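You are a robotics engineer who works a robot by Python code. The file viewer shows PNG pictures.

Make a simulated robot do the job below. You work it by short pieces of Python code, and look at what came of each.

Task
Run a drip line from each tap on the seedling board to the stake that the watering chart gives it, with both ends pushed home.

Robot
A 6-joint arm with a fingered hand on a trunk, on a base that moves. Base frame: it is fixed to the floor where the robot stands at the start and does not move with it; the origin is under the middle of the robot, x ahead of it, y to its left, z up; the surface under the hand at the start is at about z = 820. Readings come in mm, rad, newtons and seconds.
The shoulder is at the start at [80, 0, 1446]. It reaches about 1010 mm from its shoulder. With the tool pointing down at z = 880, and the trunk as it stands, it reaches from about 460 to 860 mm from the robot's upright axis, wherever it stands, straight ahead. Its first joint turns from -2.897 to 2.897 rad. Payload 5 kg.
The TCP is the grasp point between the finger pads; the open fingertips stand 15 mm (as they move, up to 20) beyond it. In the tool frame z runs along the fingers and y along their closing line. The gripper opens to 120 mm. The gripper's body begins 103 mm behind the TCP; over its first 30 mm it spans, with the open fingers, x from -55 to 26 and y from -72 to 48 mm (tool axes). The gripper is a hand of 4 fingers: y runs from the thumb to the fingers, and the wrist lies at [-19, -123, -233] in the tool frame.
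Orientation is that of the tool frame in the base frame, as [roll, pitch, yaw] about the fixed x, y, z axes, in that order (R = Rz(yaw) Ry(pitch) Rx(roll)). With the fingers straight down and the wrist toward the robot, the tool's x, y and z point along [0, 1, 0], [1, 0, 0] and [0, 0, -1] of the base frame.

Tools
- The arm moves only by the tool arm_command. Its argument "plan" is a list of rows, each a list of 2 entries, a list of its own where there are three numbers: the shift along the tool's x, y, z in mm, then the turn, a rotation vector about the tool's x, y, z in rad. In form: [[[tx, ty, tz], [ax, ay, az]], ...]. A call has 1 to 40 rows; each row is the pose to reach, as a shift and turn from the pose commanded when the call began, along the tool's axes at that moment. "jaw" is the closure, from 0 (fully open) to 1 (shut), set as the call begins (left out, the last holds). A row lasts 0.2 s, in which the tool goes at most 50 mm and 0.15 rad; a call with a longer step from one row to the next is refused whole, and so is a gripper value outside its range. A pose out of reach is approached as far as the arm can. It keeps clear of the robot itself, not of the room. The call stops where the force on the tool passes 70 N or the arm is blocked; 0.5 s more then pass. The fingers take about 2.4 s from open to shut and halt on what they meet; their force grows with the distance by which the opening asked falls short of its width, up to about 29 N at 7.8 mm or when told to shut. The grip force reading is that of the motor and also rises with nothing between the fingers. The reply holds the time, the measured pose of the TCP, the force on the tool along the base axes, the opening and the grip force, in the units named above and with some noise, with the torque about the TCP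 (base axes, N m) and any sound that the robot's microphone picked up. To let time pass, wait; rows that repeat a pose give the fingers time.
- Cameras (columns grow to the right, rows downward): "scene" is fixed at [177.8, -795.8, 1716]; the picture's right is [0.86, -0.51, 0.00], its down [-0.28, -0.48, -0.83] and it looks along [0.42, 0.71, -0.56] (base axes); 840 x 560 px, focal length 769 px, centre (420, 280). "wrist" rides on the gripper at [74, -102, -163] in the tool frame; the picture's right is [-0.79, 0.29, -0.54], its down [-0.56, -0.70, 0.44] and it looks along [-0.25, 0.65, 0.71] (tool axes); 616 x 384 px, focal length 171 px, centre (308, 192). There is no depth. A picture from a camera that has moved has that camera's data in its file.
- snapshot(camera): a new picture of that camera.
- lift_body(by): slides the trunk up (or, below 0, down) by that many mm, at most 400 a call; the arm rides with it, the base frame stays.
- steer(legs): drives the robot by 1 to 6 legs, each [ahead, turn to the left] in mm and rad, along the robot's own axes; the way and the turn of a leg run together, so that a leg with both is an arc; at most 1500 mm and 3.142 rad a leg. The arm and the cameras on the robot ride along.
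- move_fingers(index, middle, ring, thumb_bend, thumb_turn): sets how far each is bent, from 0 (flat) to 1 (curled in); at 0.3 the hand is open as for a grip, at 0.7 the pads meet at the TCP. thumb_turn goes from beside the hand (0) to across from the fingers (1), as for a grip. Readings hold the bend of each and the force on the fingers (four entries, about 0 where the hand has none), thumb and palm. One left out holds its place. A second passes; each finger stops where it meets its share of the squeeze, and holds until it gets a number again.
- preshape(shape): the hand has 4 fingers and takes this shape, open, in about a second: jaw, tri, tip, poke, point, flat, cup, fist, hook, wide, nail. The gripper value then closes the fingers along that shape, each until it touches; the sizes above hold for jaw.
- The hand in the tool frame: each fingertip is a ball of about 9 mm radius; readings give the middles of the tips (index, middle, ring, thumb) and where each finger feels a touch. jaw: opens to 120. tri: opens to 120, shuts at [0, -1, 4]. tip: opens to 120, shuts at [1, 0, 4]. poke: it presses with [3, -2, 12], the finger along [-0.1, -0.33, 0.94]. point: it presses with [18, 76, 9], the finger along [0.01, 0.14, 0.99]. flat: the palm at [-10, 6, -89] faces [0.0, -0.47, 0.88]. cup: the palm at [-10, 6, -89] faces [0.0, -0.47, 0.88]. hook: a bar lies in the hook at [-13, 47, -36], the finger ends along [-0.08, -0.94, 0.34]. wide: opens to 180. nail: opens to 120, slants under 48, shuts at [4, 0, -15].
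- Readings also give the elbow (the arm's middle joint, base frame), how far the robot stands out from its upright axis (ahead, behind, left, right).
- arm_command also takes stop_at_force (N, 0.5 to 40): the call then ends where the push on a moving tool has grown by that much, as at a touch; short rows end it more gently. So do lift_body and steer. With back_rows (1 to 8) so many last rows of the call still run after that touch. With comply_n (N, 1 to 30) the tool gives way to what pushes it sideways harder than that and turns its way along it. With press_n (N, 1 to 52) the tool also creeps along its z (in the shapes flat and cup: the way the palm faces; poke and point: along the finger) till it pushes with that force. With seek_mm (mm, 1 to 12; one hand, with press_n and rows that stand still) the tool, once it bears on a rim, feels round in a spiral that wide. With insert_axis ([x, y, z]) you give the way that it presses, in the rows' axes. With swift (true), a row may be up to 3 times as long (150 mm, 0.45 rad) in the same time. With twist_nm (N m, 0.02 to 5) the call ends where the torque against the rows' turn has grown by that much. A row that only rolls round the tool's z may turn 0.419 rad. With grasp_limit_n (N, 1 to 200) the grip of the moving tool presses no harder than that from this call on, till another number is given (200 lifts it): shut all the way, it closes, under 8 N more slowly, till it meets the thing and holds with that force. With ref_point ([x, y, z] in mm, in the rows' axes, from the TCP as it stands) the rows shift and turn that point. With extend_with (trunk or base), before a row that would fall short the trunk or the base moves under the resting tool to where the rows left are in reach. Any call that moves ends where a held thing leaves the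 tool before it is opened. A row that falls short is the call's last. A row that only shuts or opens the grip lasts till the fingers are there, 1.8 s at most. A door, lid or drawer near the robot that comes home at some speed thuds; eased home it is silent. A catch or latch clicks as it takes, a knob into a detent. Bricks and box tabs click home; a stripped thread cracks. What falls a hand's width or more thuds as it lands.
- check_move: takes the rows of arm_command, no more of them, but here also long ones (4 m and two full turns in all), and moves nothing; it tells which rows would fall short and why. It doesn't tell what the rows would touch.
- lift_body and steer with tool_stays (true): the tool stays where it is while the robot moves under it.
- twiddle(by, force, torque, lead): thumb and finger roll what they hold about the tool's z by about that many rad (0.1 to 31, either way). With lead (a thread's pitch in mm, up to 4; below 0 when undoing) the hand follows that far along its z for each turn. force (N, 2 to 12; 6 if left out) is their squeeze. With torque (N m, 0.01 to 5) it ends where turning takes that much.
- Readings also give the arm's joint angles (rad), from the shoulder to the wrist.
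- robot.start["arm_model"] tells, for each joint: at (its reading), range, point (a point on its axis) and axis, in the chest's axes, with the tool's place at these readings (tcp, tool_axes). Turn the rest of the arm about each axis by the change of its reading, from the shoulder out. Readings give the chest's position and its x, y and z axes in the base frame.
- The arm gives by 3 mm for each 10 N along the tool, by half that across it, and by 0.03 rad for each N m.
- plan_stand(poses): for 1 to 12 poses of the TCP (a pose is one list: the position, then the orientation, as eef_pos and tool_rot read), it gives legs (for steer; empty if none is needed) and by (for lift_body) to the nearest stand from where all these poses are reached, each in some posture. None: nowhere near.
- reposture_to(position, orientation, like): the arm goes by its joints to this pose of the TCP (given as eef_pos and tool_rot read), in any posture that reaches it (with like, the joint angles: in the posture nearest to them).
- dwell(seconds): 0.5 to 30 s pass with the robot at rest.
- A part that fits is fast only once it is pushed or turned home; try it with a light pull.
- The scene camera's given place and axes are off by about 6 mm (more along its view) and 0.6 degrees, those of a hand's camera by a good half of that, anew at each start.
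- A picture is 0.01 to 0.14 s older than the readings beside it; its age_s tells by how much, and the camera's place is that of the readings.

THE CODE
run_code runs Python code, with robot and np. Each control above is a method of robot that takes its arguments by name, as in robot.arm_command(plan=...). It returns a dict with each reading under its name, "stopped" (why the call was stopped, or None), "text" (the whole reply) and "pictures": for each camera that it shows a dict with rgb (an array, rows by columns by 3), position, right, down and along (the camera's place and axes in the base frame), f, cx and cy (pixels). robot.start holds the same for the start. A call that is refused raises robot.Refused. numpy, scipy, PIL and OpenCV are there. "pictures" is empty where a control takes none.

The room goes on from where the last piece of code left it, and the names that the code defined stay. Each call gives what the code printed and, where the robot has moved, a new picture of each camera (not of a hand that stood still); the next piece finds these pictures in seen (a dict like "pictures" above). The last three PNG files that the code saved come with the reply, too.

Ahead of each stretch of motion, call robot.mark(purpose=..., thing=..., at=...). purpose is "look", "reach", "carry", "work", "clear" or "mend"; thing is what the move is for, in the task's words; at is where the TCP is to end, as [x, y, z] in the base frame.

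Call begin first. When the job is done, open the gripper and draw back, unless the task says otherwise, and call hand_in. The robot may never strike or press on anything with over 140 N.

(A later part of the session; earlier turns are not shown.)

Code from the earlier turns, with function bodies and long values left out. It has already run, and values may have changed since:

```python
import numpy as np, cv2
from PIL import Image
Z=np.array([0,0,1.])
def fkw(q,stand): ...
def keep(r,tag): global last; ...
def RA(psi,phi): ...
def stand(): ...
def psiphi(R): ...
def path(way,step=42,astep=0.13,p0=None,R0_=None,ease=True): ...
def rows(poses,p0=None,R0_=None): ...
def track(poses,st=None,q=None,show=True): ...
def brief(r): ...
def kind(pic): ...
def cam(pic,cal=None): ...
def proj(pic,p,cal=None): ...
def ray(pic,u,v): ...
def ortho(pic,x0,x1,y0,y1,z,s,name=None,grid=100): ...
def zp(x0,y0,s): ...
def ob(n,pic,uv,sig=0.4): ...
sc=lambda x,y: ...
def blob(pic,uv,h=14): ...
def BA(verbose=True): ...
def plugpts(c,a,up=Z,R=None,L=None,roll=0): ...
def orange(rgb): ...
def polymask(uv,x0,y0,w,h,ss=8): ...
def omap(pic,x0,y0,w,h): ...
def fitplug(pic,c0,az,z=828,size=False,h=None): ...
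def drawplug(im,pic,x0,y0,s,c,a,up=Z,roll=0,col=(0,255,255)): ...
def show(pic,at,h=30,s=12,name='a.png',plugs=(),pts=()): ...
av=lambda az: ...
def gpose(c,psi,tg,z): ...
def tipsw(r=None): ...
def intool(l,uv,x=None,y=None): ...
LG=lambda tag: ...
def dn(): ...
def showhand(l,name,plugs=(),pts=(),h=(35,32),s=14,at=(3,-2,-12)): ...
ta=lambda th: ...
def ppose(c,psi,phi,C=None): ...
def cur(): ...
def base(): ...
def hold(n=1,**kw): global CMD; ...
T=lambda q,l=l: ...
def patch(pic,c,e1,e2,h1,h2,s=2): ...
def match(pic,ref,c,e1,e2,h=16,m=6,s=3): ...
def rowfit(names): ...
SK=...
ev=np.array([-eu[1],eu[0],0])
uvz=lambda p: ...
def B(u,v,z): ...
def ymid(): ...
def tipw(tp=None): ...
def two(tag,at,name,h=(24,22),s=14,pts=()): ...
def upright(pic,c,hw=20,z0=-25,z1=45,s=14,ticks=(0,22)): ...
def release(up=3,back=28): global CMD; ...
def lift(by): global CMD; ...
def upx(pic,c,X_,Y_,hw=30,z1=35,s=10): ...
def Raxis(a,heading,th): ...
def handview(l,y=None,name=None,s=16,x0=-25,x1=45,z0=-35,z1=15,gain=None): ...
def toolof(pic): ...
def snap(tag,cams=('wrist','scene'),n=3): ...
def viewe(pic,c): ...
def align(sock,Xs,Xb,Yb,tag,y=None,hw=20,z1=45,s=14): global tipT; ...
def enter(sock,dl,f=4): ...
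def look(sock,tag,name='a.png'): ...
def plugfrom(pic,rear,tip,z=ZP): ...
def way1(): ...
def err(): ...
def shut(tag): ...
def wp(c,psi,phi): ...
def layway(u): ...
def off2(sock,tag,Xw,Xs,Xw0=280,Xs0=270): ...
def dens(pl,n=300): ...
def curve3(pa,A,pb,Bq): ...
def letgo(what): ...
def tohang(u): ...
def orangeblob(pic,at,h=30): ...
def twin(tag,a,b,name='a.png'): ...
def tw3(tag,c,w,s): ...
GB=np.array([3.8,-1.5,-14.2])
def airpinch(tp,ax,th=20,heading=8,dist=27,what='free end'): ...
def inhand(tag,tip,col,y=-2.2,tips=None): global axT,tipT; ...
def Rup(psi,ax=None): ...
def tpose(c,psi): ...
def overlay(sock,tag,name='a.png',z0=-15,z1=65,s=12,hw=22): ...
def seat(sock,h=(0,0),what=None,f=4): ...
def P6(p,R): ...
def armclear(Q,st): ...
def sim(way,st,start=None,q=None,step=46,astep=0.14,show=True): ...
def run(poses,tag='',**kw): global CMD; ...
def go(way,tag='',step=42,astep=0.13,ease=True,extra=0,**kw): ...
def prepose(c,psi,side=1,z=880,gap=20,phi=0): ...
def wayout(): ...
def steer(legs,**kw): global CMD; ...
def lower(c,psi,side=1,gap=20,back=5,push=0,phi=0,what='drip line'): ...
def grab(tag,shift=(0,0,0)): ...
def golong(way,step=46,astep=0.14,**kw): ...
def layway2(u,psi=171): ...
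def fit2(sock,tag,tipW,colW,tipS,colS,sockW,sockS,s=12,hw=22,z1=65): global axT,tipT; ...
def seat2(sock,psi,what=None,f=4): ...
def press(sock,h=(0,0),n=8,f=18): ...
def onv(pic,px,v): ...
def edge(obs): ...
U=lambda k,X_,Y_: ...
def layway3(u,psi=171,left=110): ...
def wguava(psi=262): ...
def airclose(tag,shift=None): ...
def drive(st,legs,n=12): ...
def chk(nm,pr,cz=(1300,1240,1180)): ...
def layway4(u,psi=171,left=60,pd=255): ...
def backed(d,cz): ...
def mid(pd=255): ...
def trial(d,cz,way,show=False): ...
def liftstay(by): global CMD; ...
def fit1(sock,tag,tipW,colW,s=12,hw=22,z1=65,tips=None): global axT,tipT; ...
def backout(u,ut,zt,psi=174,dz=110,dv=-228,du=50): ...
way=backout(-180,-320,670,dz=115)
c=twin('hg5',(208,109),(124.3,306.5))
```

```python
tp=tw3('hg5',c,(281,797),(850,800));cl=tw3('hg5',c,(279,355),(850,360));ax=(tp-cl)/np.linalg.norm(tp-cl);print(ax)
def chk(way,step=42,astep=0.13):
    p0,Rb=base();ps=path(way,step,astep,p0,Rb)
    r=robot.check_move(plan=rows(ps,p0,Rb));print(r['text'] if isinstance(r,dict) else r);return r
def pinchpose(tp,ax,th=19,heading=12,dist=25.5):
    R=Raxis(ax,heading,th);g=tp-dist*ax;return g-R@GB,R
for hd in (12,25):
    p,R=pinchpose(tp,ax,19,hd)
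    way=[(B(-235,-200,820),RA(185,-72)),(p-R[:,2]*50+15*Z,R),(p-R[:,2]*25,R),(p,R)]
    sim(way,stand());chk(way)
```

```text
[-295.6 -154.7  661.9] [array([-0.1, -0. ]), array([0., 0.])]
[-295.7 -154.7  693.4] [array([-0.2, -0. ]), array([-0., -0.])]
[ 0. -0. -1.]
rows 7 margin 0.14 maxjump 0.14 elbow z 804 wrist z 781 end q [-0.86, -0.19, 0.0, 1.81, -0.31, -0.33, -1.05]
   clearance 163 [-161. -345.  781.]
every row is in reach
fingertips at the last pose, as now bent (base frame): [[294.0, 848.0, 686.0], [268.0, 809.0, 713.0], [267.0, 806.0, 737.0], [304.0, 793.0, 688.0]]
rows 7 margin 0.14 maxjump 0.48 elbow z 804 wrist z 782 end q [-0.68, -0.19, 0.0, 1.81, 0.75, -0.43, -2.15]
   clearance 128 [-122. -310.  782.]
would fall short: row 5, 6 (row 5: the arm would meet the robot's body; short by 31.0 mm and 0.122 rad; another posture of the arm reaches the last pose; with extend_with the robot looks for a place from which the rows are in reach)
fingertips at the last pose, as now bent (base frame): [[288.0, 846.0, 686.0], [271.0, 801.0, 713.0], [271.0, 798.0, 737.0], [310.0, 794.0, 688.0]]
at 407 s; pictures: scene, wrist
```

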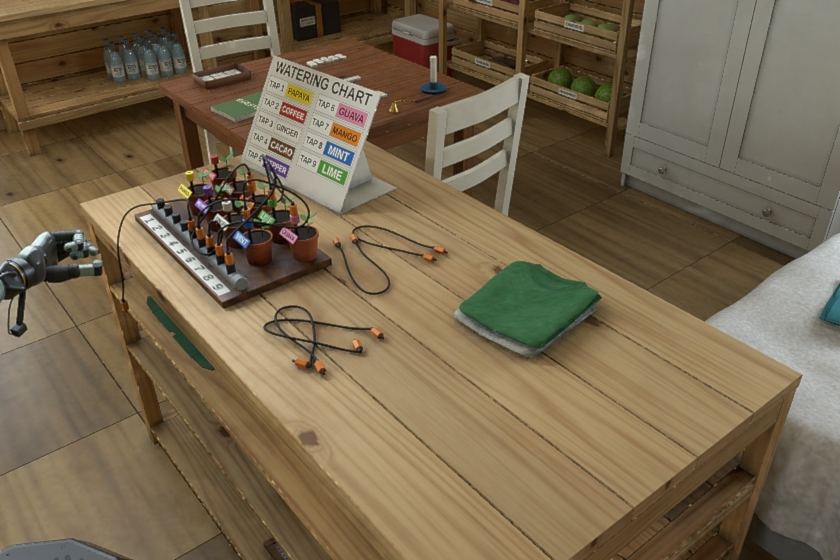

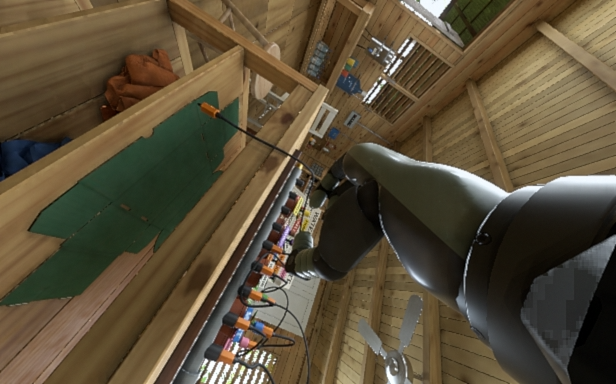

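```python
p,R=pinchpose(tp,ax,19,10)
way=[(B(-235,-202,820),RA(185,-72)),(p-R[:,2]*52+15*Z,R),(p-R[:,2]*32,R)]
r=chk(way+[(p,R)])
assert 'every row' in r['text']
robot.mark(purpose='reach',thing='free end of the line from tap 5',at=[float(v) for v in p])
go(way,step=38)
snap('hg5b');c=twin('hg5b',tuple(proj(LG('hg5b')['pics']['wrist'],c)),(124.3,306.5))
```

```text
every row is in reach
fingertips at the last pose, as now bent (base frame): [[295.0, 848.0, 686.0], [267.0, 810.0, 713.0], [267.0, 807.0, 737.0], [303.0, 792.0, 688.0]]
rows 8 margin 0.13 maxjump 0.11 elbow z 806 wrist z 792 end q [-0.97, -0.23, 0.0, 1.88, -0.61, -0.41, -0.73]
t 408.8 pos [285.2 819.  694.6] psi,phi 189.5 -70.9 F [0.6, 0.1, -0.8] T [-0.02, 0.01, 0.0] w 36.5 gf 0.0 ff [0.1, 0.0, 0.1, 0.0, 0.0, 0.1] stopped None
  tips [3.0, 28.2, -15.0] [2.6, -28.1, -17.0] q [-0.969, -0.237, 0.0, 1.871, -0.644, -0.414, -0.702] chest z 1211.2
  | joints allow a turn about the tool's z of: [0.0, -2.967]
  err [-1.  -0.3 -2.2] [0.5 0.  0.1]
centre [-294.6 -155.8  679.3] [array([-0.2,  0.1]), array([-0.1, -0. ])]
at 409 s; pictures: scene, wrist, a.png
```

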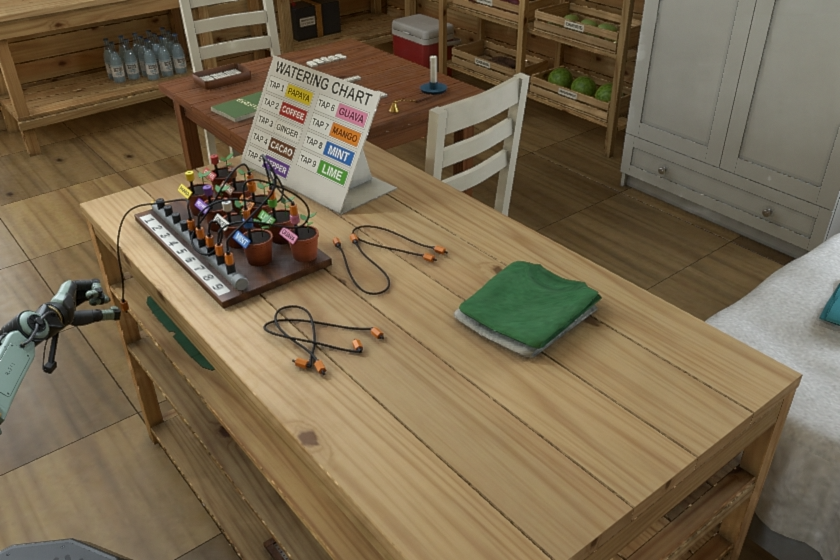

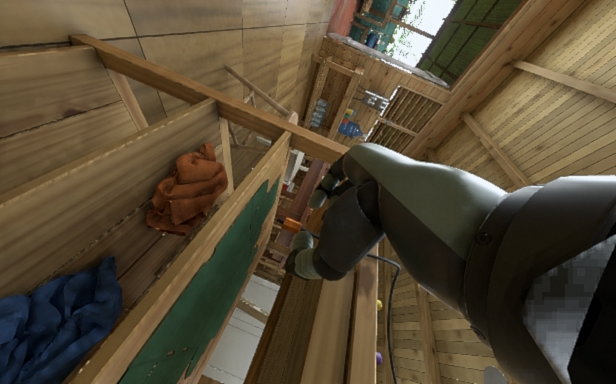

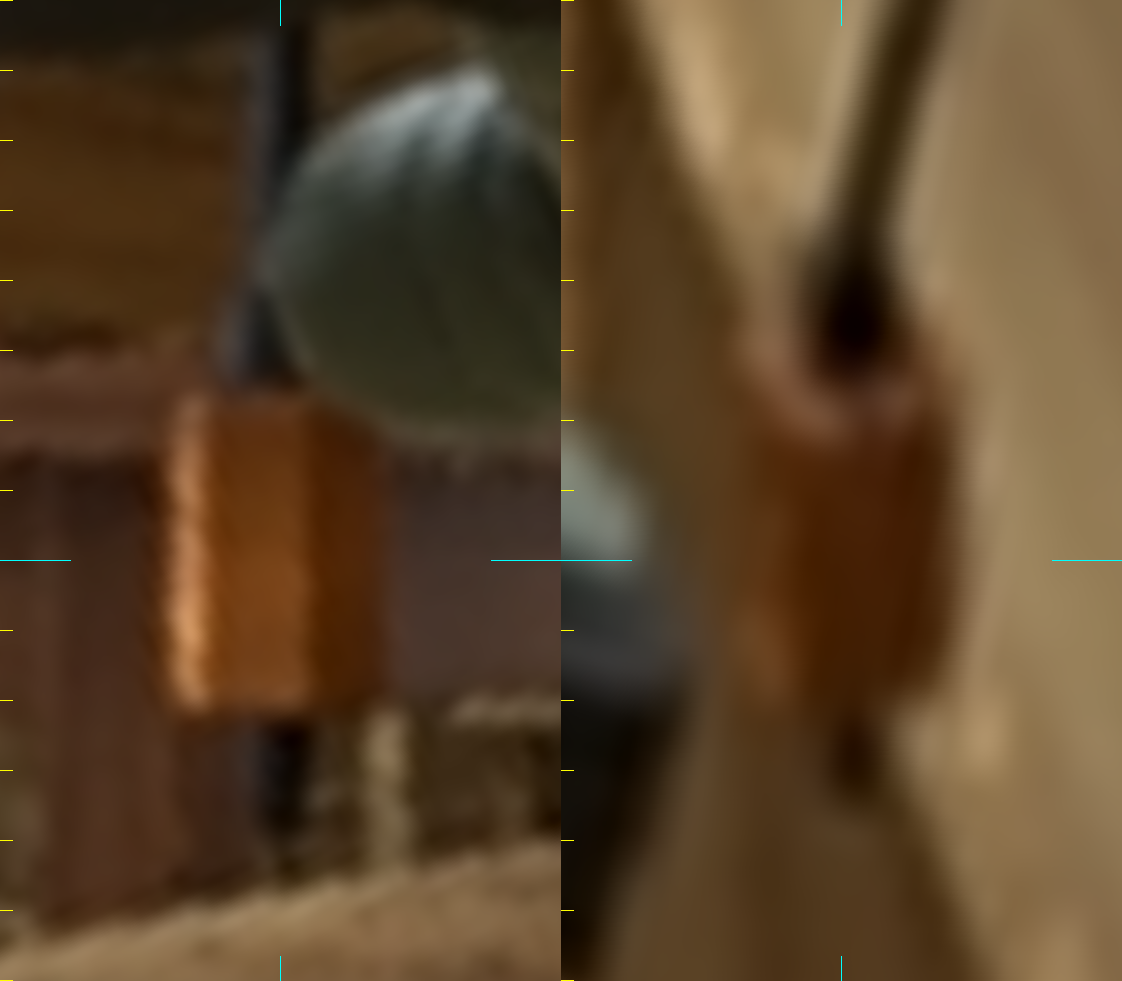

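```python
tp=tw3('hg5b',c,(281,836),(850,815));cl=tw3('hg5b',c,(277,390),(850,370));ax=(tp-cl)/np.linalg.norm(tp-cl)
def pinchin(tp,ax,th=19,heading=10,dist=25.5):
    p,R=pinchpose(tp,ax,th,heading,dist);g=tp-dist*ax;p=p-err()*0.7
    go([(p-R[:,2]*14,R),(p,R)],step=16)
    print('pinch point off (tool)',cur()[1].T@(g-cur()[0])-GB)
pinchin(tp,ax)
snap('hg5c',cams=('wrist',));handview(LG('hg5c'),y=-2.2,name='a.png')
```

```text
[-295.4 -154.8  659.8] [array([ 0.3, -0.1]), array([0.1, 0.2])]
[-295.6 -154.8  691.7] [array([ 0.2, -0.1]), array([0.1, 0.1])]
rows 3 margin 0.71 maxjump 0.07 elbow z 804 wrist z 782 end q [-0.89, -0.18, 0.0, 1.8, -0.47, -0.36, -0.88]
t 409.7 pos [314.7 822.5 685.3] psi,phi 189.6 -71.0 F [-0.4, 0.8, 0.0] T [-0.02, -0.01, 0.0] w 36.5 gf 0.0 ff [0.0, 0.0, 0.1, 0.0, 0.0, 0.1] stopped None
  tips [3.0, 28.2, -15.0] [2.6, -28.1, -17.0] q [-0.89, -0.188, 0.0, 1.798, -0.506, -0.349, -0.846] chest z 1211.2
  | joints allow a turn about the tool's z of: [0.0, -2.967]
  err [-0.8 -2.6 -1.1] [ 0.4 -0.   0.2]
pinch point off (tool) [0.5 1.6 1.7]
hand view y -2.2 x=X/16+-25 z=Y/16+-35
at 410 s; pictures: scene, wrist, a.png
```

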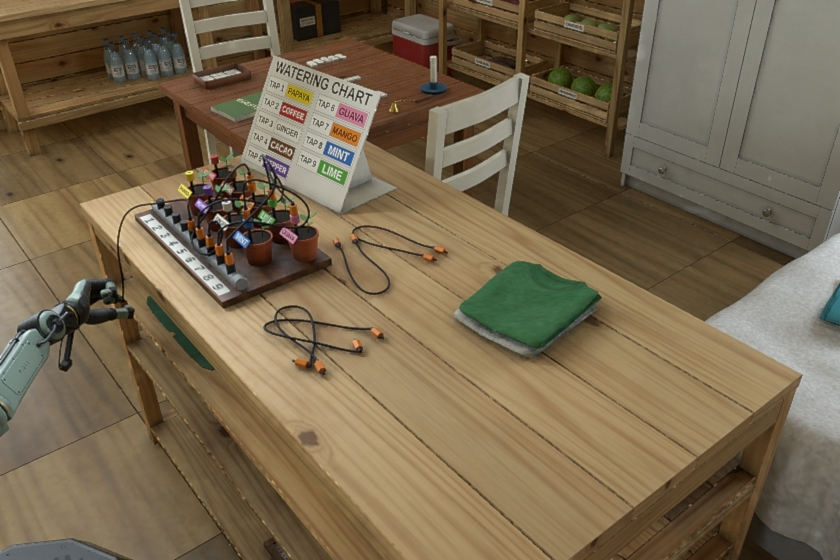

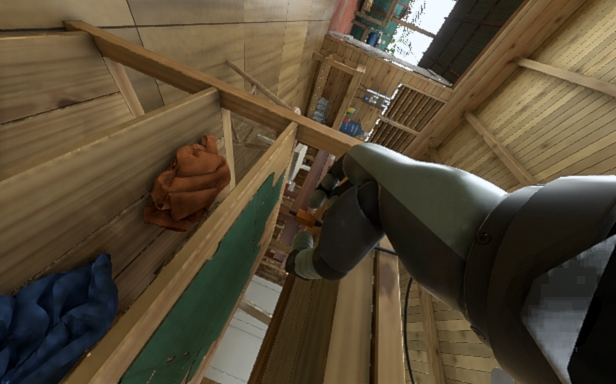

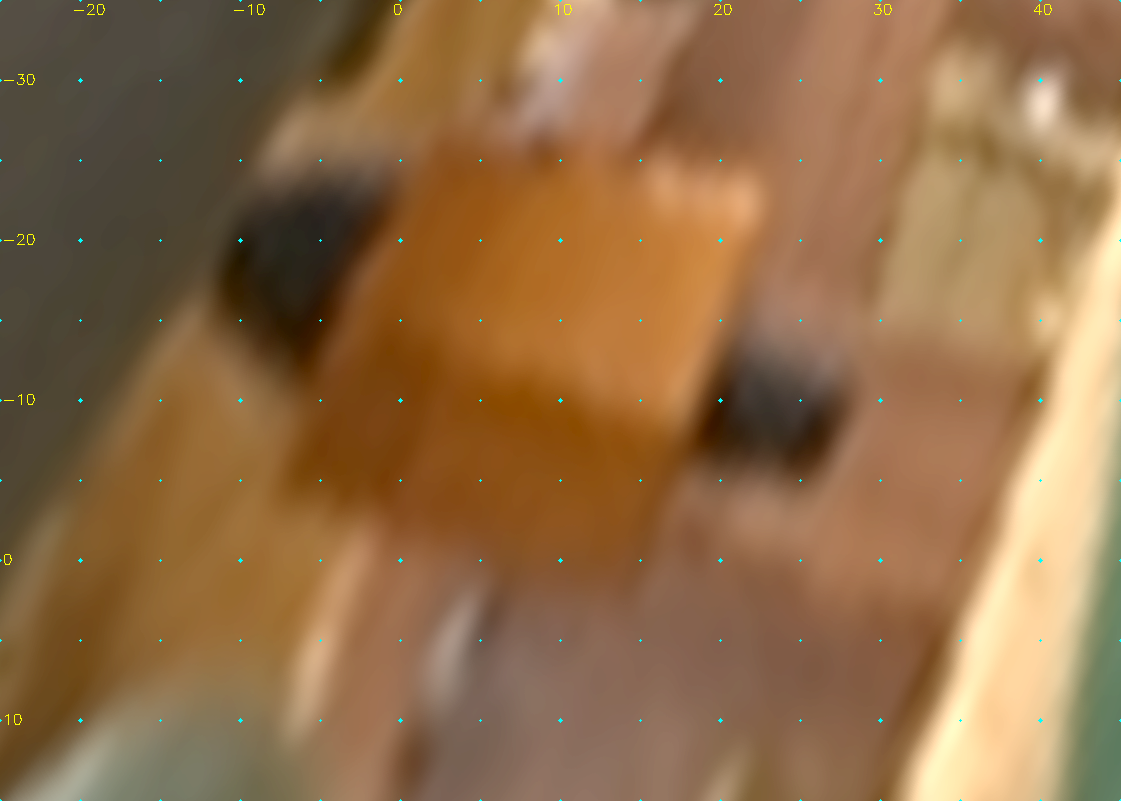

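```python
airclose('hg5d')
```

```text
t 411.6 pos [314.5 822.4 685.5] psi,phi 189.6 -71.0 F [-0.6, 0.0, -0.4] T [0.01, 0.01, -0.01] w 8.5 gf 5.4 ff [4.0, 0.0, 0.0, 0.0, 4.1, 0.0] stopped None
  tips [5.0, 10.2, -13.8] [2.4, -17.8, -17.1] q [-0.89, -0.19, 0.0, 1.799, -0.506, -0.351, -0.845] chest z 1211.2
  | mean force: [0.04, -0.18, -0.01]
  | touch: [[4.6, 3.5, -14.1], -, -, [3.1, -10.3, -15.4]]
  | joints allow a turn about the tool's z of: [0.0, -2.967]
t 412.5 pos [314.5 822.4 685.4] psi,phi 189.6 -71.0 F [-0.4, -0.6, -1.1] T [0.02, -0.02, 0.01] w 5.8 gf 29.0 ff [25.7, 0.0, 0.0, 0.0, 25.7, 0.0] stopped None
  tips [4.5, 9.6, -14.9] [2.7, -16.0, -16.0] q [-0.89, -0.19, 0.0, 1.799, -0.506, -0.351, -0.845] chest z 1211.2
  | mean force: [0.06, 0.03, 0.27]
  | touch: [[4.3, 3.7, -14.3], -, -, [3.6, -10.3, -15.0]]
  | joints allow a turn about the tool's z of: [0.0, -2.967]
hand view y -2.2 x=X/16+-25 z=Y/16+-35
at 413 s; pictures: scene, wrist, a.png
```

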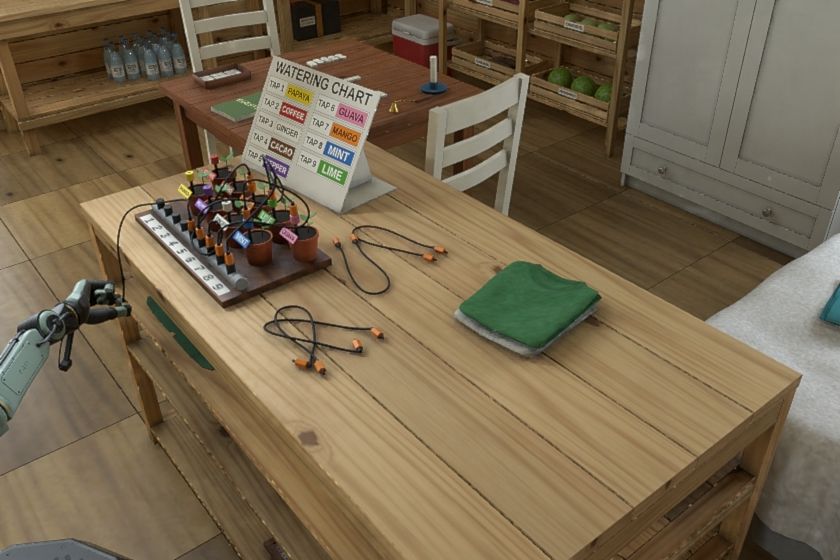

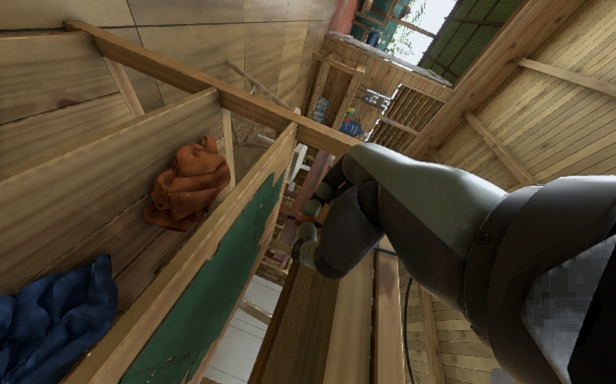

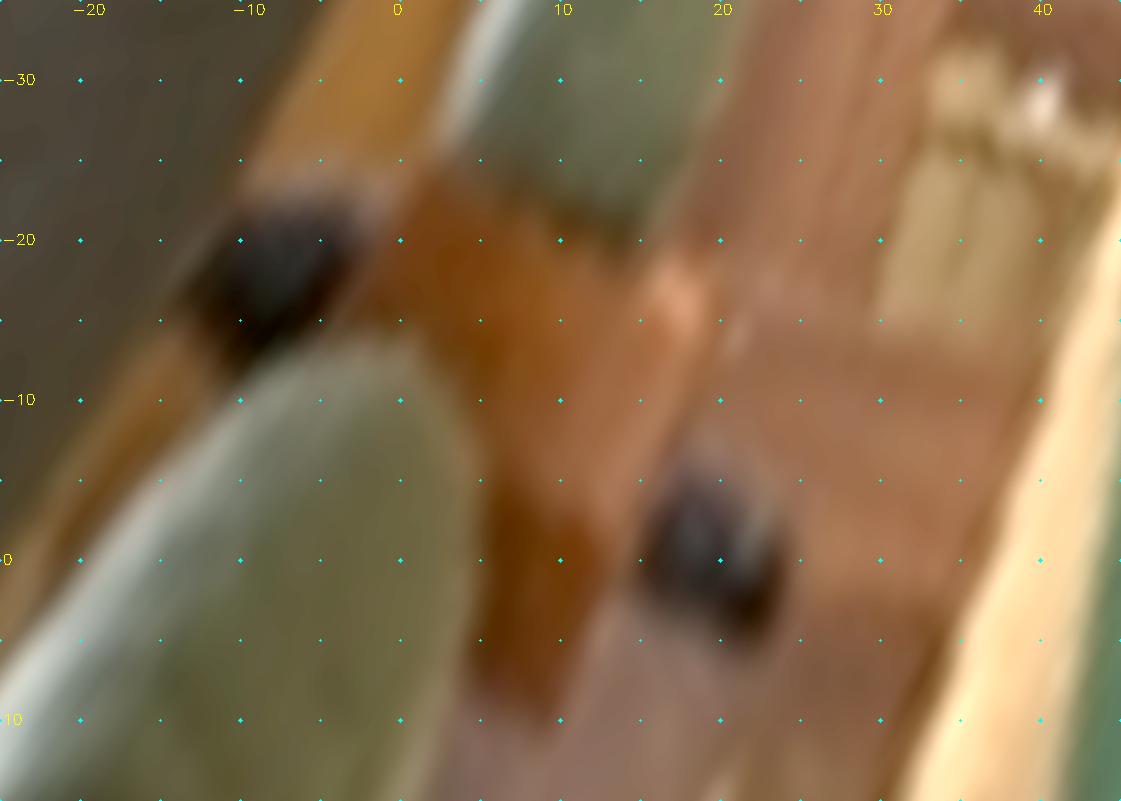

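```python
inhand('hg5d',(23,1.8),(-7.5,-17.8))
print(uvz(SK['pepper']))
pp,Rp=tpose(SK['pepper']+13*Z,171);print(uvz(pp),psiphi(Rp))
```

```text
tip [24.4 -5.2 -3. ] collar [ -7.4  -2.3 -18. ] axis [0.902, -0.082, 0.423] pitch 25.1 side -4.7 tip-pinch 24.2
[-227.9   69.2  944.6]
[-227.4   82.8  978.8] (np.float64(171.0), np.float64(-64.93369088797188))
at 413 s; pictures: none, as the robot has not moved
```

```python
p0,Rc=base()
T_=lambda u,v,z,ps:tpose(B(u,v,z),ps)
way=[(p0-25*ev+15*Z,Rc),T_(-283,-192,850,184),T_(-205,-140,1030,176),T_(-140,-65,1070,171),T_(-170,25,1040,171),T_(-222,64,988,171),tpose(SK['pepper']+13*Z,171)]
t=sim(way,stand());r=chk(way)
with np.printoptions(precision=2): print(t['Q'])
```

```text
rows 18 margin -0.06 maxjump 0.16 elbow z 802 wrist z 791 end q [-0.53, 0.42, 0.0, 2.0, -0.1, -1.14, -1.16]
   clearance 119 [-160. -150. 1085.]
would fall short: row 9, 10, 11, 12, 13 (row 9: joint 3 at its end (1 is at the shoulder); short by 25.0 mm and 0.017 rad; another posture of the arm reaches the last pose; with extend_with the robot looks for a place from which the rows are in reach)
fingertips at the last pose, as now bent (base frame): [[531.0, 797.0, 980.0], [487.0, 789.0, 1016.0], [488.0, 783.0, 1039.0], [527.0, 772.0, 982.0]]
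[[-0.95 -0.22  0.    1.86 -0.57 -0.41 -0.78]
 [-0.97 -0.23  0.    2.   -0.49 -0.53 -0.85]
 [-0.98 -0.22  0.    2.13 -0.43 -0.68 -0.89]
 [-0.99 -0.18  0.    2.24 -0.4  -0.84 -0.9 ]
 [-1.   -0.13  0.    2.34 -0.39 -0.98 -0.91]
 [-0.99 -0.08  0.    2.43 -0.37 -1.12 -0.95]
 [-0.96  0.    0.    2.51 -0.35 -1.26 -1.01]
 [-0.91  0.1   0.    2.57 -0.32 -1.4  -1.07]
 [-0.85  0.21  0.    2.61 -0.28 -1.55 -1.14]
 [-0.76  0.31  0.    2.63 -0.24 -1.67 -1.18]
 [-0.66  0.39  0.    2.63 -0.17 -1.74 -1.21]
 [-0.54  0.45  0.    2.59 -0.1  -1.76 -1.22]
 [-0.47  0.47  0.    2.49 -0.03 -1.69 -1.22]
 [-0.45  0.48  0.    2.36 -0.02 -1.57 -1.22]
 [-0.47  0.48  0.    2.24 -0.03 -1.44 -1.22]
 [-0.51  0.48  0.    2.12 -0.07 -1.32 -1.19]
 [-0.53  0.45  0.    2.03 -0.1  -1.2  -1.17]
 [-0.53  0.42  0.    2.   -0.1  -1.14 -1.16]]
at 413 s; pictures: scene, wrist
```

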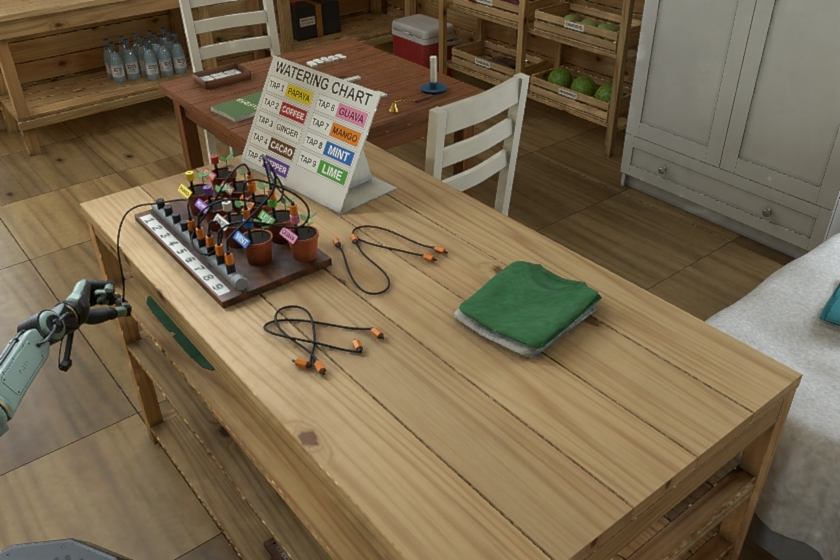

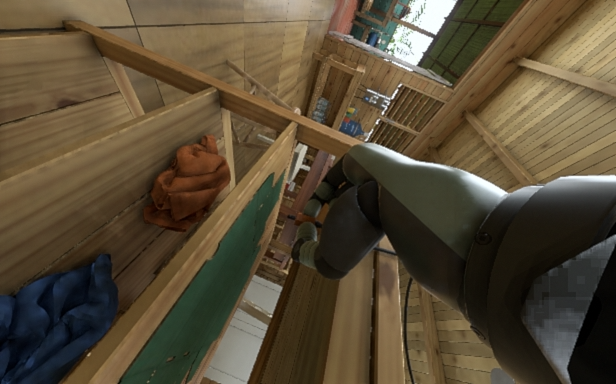

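```python
for ps in (171,163,155):
    way=[(p0-22*ev+15*Z,Rc),T_(-290,-180,830,182),T_(-245,-110,960,ps+4),T_(-160,-35,1040,ps),T_(-175,30,1030,ps),T_(-222,64,988,ps+3),tpose(SK['pepper']+13*Z,ps+5)]
    t=sim(way,stand());r=chk(way)
```

```text
rows 16 margin 0.09 maxjump 0.16 elbow z 802 wrist z 793 end q [-0.49, 0.42, 0.0, 2.01, 0.03, -1.15, -1.25]
   clearance 114 [-141. -143. 1085.]
every row is in reach
fingertips at the last pose, as now bent (base frame): [[530.0, 797.0, 980.0], [487.0, 785.0, 1016.0], [489.0, 780.0, 1039.0], [528.0, 771.0, 982.0]]
rows 16 margin 0.12 maxjump 0.16 elbow z 802 wrist z 793 end q [-0.56, 0.43, 0.0, 1.99, -0.18, -1.15, -1.1]
   clearance 121 [-172. -153. 1085.]
every row is in reach
fingertips at the last pose, as now bent (base frame): [[532.0, 797.0, 980.0], [487.0, 791.0, 1016.0], [488.0, 786.0, 1039.0], [526.0, 772.0, 982.0]]
rows 16 margin 0.18 maxjump 0.16 elbow z 802 wrist z 793 end q [-0.62, 0.45, 0.0, 1.95, -0.4, -1.17, -0.95]
   clearance 126 [-203. -159. 1085.]
every row is in reach
fingertips at the last pose, as now bent (base frame): [[534.0, 797.0, 980.0], [489.0, 797.0, 1016.0], [489.0, 792.0, 1039.0], [524.0, 773.0, 982.0]]
at 413 s; pictures: scene, wrist
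```

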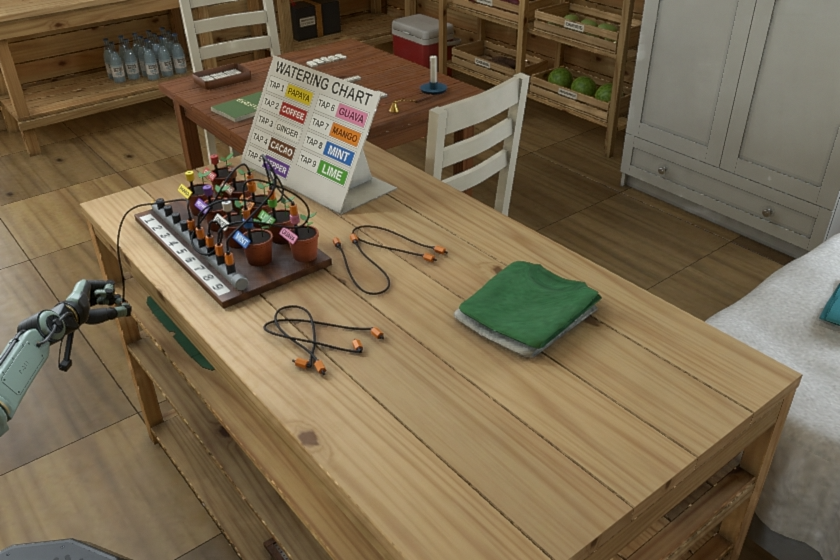

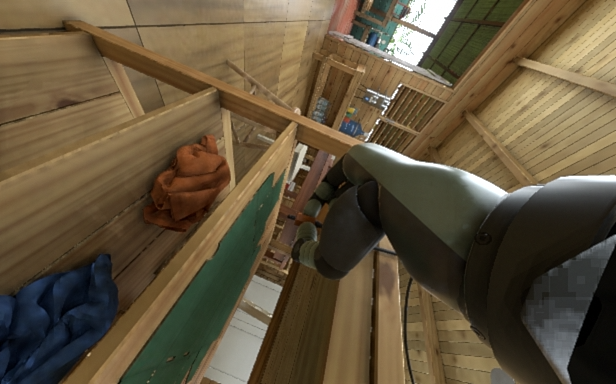

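```python
for up in (100,150,200):
  for ps in (171,158):
    s=stand();st=(s[0],s[1],s[2],s[3]+up)
    pa=p0-25*ev
    t0=track([(pa,Rc)],show=False)
    way=[T_(-280,-185,max(860,700+up),184),T_(-180,-190,1000,ps+3),T_(-85,-150,1045,ps),T_(-90,-55,1062,ps),T_(-170,28,1035,ps+3),T_(-222,64,988,169),tpose(SK['pepper']+13*Z,171)]
    print(up,ps);t=sim(way,st,(pa+up*Z,Rc),t0['q'])
    if t: print('   J4max %.2f J1min %.2f J2min %.2f'%(t['Q'][:,3].max(),t['Q'][:,0].min(),t['Q'][:,1].min()))
```

```text
100 171
rows 17 margin -0.16 maxjump 0.20 elbow z 903 wrist z 910 end q [-0.53, 0.28, 0.0, 1.87, -0.12, -0.88, -1.12]
   clearance 119 [-160. -150. 1085.]
   J4max 2.73 J1min -0.97 J2min -0.22
100 158
rows 17 margin -0.12 maxjump 0.18 elbow z 902 wrist z 911 end q [-0.53, 0.28, 0.0, 1.87, -0.12, -0.88, -1.12]
   clearance 119 [-160. -150. 1085.]
   J4max 2.68 J1min -1.07 J2min -0.22
150 171
rows 16 margin -0.07 maxjump 0.21 elbow z 953 wrist z 953 end q [-0.53, 0.23, 0.0, 1.78, -0.14, -0.74, -1.1]
   clearance 119 [-160. -150. 1085.]
   J4max 2.64 J1min -0.97 J2min -0.33
150 158
rows 16 margin -0.03 maxjump 0.19 elbow z 953 wrist z 955 end q [-0.53, 0.23, 0.0, 1.78, -0.14, -0.74, -1.1]
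   clearance 119 [-160. -150. 1085.]
   J4max 2.59 J1min -1.07 J2min -0.25
200 171
rows 16 margin 0.05 maxjump 0.21 elbow z 1002 wrist z 999 end q [-0.53, 0.2, 0.0, 1.67, -0.17, -0.6, -1.06]
   clearance 119 [-160. -150. 1085.]
   J4max 2.52 J1min -0.97 J2min -0.41
200 158
rows 16 margin 0.08 maxjump 0.18 elbow z 1002 wrist z 1001 end q [-0.53, 0.2, 0.0, 1.67, -0.17, -0.6, -1.06]
   clearance 119 [-160. -150. 1085.]
   J4max 2.48 J1min -1.06 J2min -0.34
at 413 s; pictures: none, as the robot has not moved
```

```python
print('shoulder',uvz(fkw(np.array(last['joint angles']),stand())[2][1]))
for ps in (205,220,235):
    way=[(p0-22*ev+15*Z,Rc),T_(-285,-180,840,190),T_(-190,-170,975,ps-5),T_(-85,-130,1040,ps),T_(-85,-45,1062,ps-10),T_(-170,28,1035,185),T_(-222,64,988,173),tpose(SK['pepper']+13*Z,171)]
    t=sim(way,stand());r=chk(way);print('   J4max %.2f J1min %.2f J2min %.2f'%(t['Q'][:,3].max(),t['Q'][:,0].min(),t['Q'][:,1].min()))
```

```text
shoulder [  64.8 -545.9 1211.3]
rows 19 margin -0.13 maxjump 0.23 elbow z 802 wrist z 793 end q [-0.53, 0.42, 0.0, 2.0, -0.1, -1.14, -1.16]
   clearance 119 [-160. -150. 1085.]
would fall short: row 8, 9, 10, 11, 12, 13, 14, 15 (row 8: joint 3 at its end (1 is at the shoulder); short by 17.0 mm and 0.017 rad; another posture of the arm reaches the last pose; with extend_with the robot looks for a place from which the rows are in reach)
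fingertips at the last pose, as now bent (base frame): [[531.0, 797.0, 980.0], [487.0, 789.0, 1016.0], [488.0, 783.0, 1039.0], [527.0, 772.0, 982.0]]
   J4max 2.69 J1min -0.94 J2min -0.22
rows 20 margin -0.01 maxjump 0.31 elbow z 802 wrist z 793 end q [-0.53, 0.42, 0.0, 2.0, -0.1, -1.14, -1.16]
   clearance 119 [-160. -150. 1085.]
would fall short: row 9, 10, 11 (row 9: joint 3 at its end (1 is at the shoulder); short by 32.0 mm and 0.07 rad; another posture of the arm reaches the last pose; with extend_with the robot looks for a place from which the rows are in reach)
fingertips at the last pose, as now bent (base frame): [[531.0, 797.0, 980.0], [487.0, 789.0, 1016.0], [488.0, 783.0, 1039.0], [527.0, 772.0, 982.0]]
   J4max 2.57 J1min -0.94 J2min -0.22
rows 23 margin 0.08 maxjump 0.33 elbow z 802 wrist z 794 end q [-0.53, 0.42, 0.0, 2.0, -0.1, -1.14, -1.16]
   clearance 115 [ 104. -290.  894.]
every row is in reach
fingertips at the last pose, as now bent (base frame): [[531.0, 797.0, 980.0], [487.0, 789.0, 1016.0], [488.0, 783.0, 1039.0], [527.0, 772.0, 982.0]]
   J4max 2.49 J1min -0.94 J2min -0.22
at 413 s; pictures: scene, wrist
```

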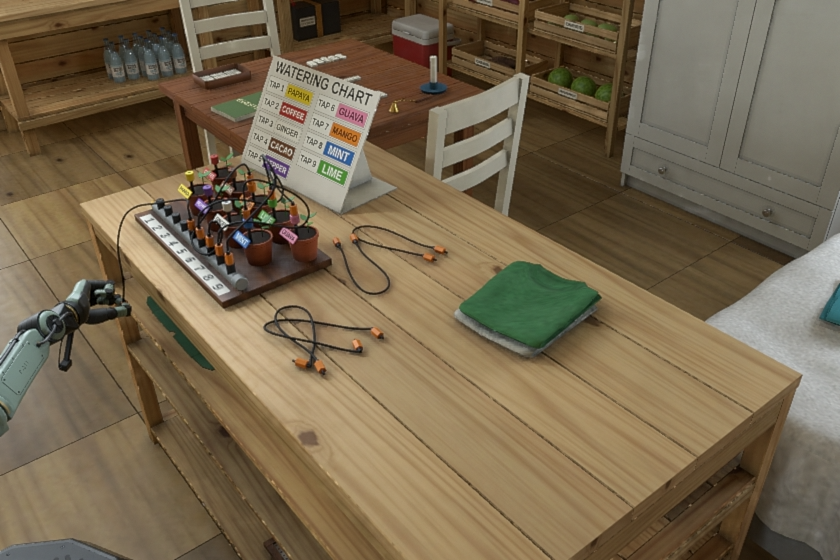

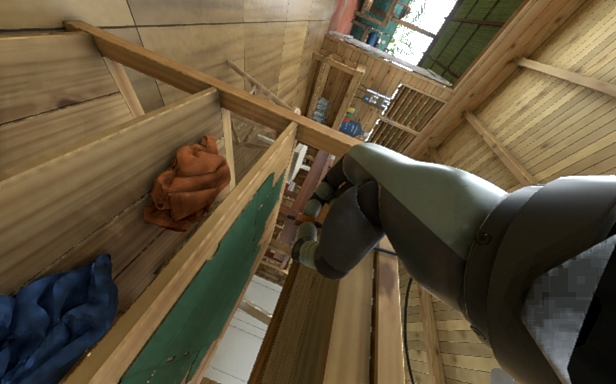

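```python
way=[(p0-22*ev+15*Z,Rc),T_(-285,-180,840,192),T_(-190,-165,975,230),T_(-50,-115,1050,238),T_(-70,-35,1068,226),T_(-165,30,1038,186),T_(-222,64,988,173),tpose(SK['pepper']+13*Z,171)]
t=sim(way,stand());r=chk(way)
assert 'every row' in r['text']
robot.mark(purpose='carry',thing='drip line from tap 5 to the pepper stake',at=[float(v) for v in way[-1][0]])
go(way,jaw=1,grasp_limit_n=200)
snap('abpep');overlay('pepper','abpep')
Image.fromarray(LG('abpep')['pics']['scene']['rgb'].astype(np.uint8)[80:330,80:350]).resize((1350,1250),Image.BICUBIC).save('b.png')
```

```text
rows 24 margin 0.06 maxjump 0.32 elbow z 802 wrist z 793 end q [-0.53, 0.42, 0.0, 2.0, -0.1, -1.14, -1.16]
   clearance 111 [ 110. -282.  902.]
every row is in reach
fingertips at the last pose, as now bent (base frame): [[531.0, 797.0, 980.0], [487.0, 789.0, 1016.0], [488.0, 783.0, 1039.0], [527.0, 772.0, 982.0]]
rows 26 margin 0.05 maxjump 0.28 elbow z 802 wrist z 793 end q [-0.53, 0.42, 0.0, 2.0, -0.1, -1.14, -1.16]
t 418.2 pos [544.3 786.5 977.2] psi,phi 170.9 -65.1 F [-0.1, -0.9, 0.8] T [0.01, 0.0, 0.03] w 4.3 gf 28.6 ff [27.2, 0.0, 0.1, 0.0, 24.2, 0.0] stopped None
  tips [5.9, 10.1, -14.0] [2.7, -16.0, -16.0] q [-0.536, 0.414, 0.0, 2.002, -0.11, -1.141, -1.159] chest z 1211.2
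  | touch: [[3.6, 4.8, -12.4], -, -, [4.1, -10.0, -11.4]]
  | joints allow a turn about the tool's z of: [3.665, -1.571]
  err [-2.1  0.6 -1.6] [ 0.2 -0.2 -0.2]
at 418 s; pictures: scene, wrist, a.png, b.png
```

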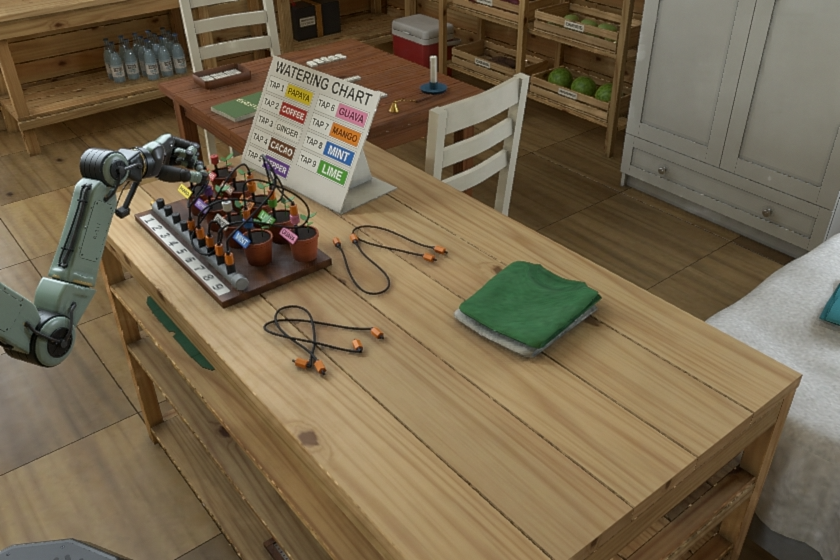

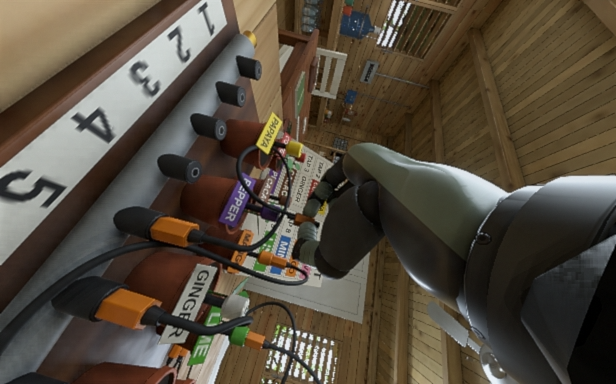

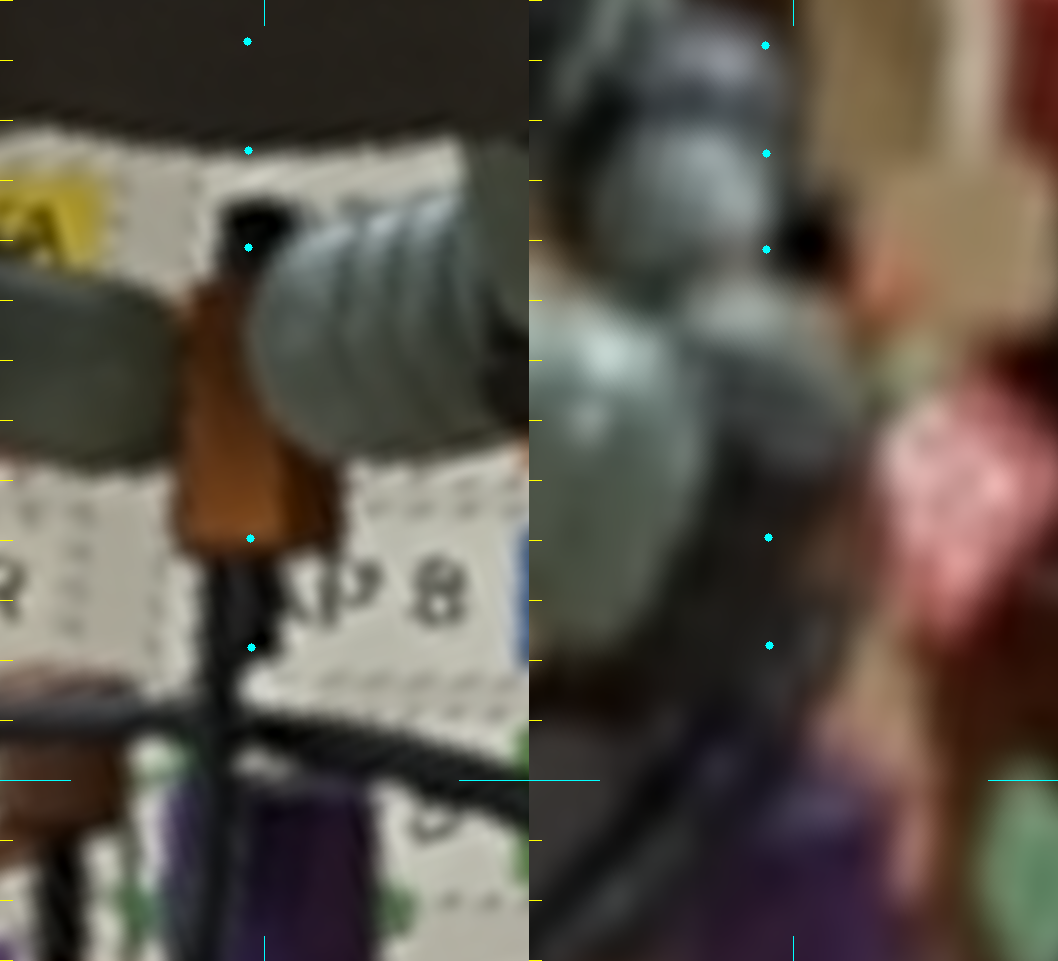

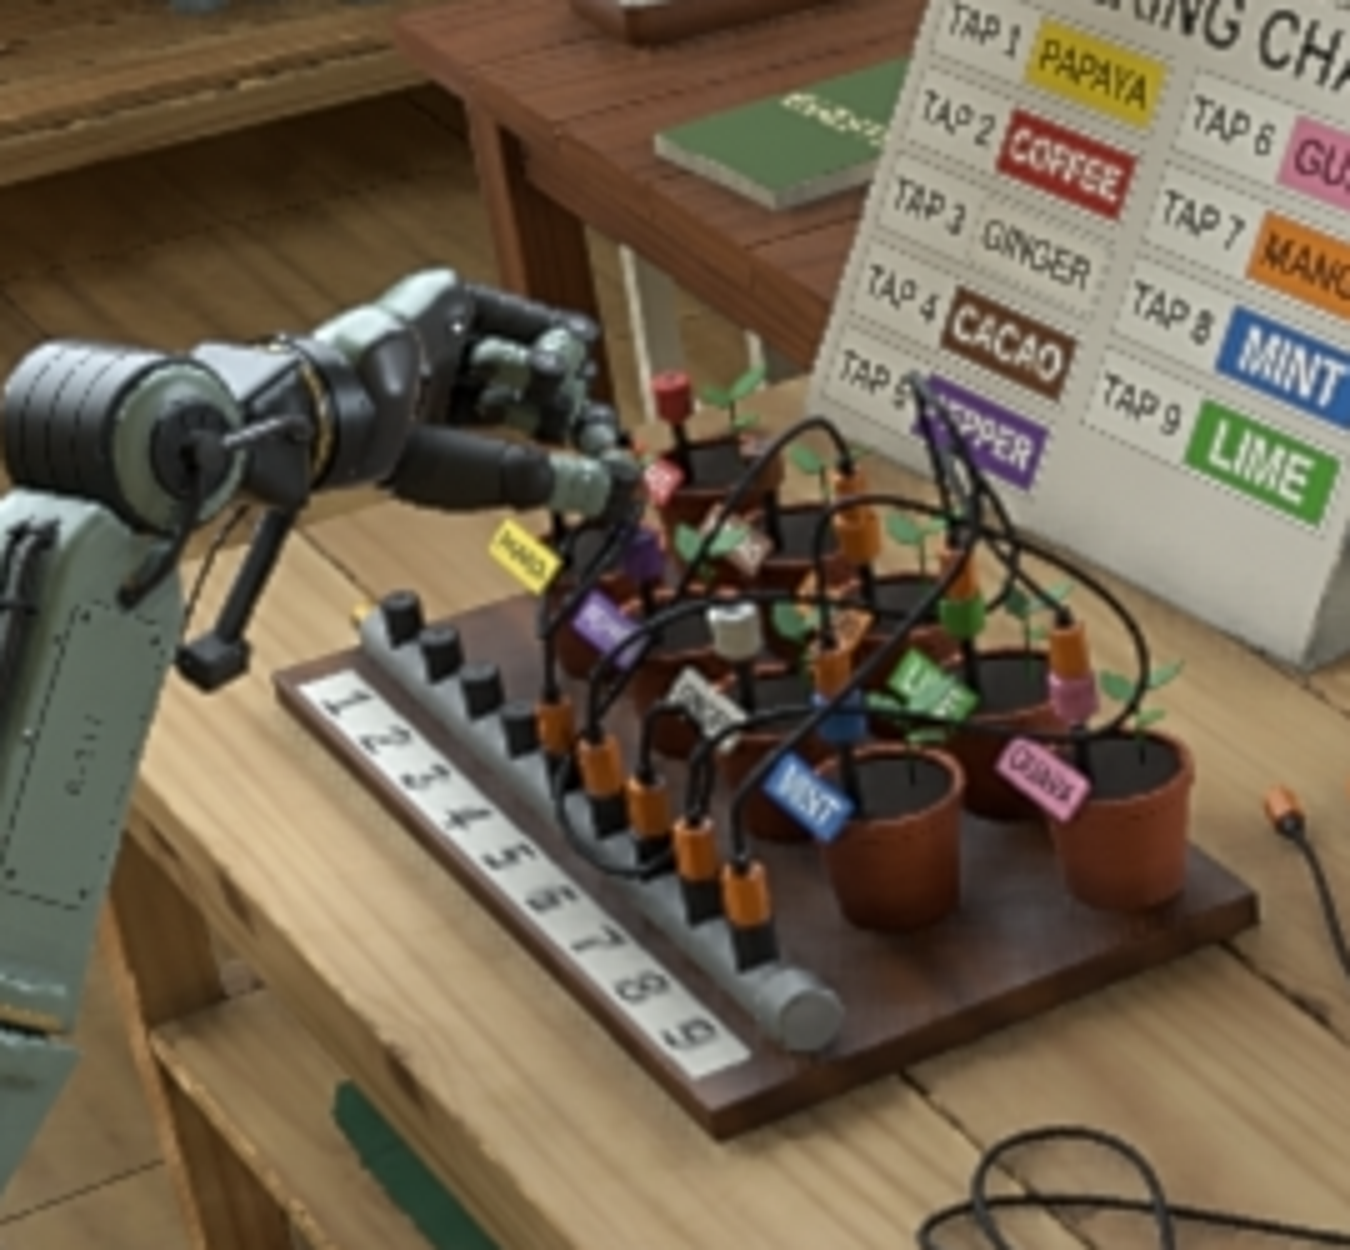

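```python
l=LG('abpep')
snap('abpep2',n=6);l=LG('abpep2')
Image.fromarray(l['pics']['wrist']['rgb'].astype(np.uint8)[110:290,190:370]).rotate(90).resize((1260,1260),Image.BICUBIC).save('a.png')
im=l['pics']['scene']['rgb'].astype(float)[140:240,165:255];im=(255*(im/220).clip(0,1)**0.65).astype(np.uint8)
Image.fromarray(im).resize((1170,1300),Image.BICUBIC).save('b.png')
handview(l,y=-3,name='c.png')
```

```text
hand view y -3 x=X/16+-25 z=Y/16+-35
at 418 s; pictures: a.png, b.png, c.png
```

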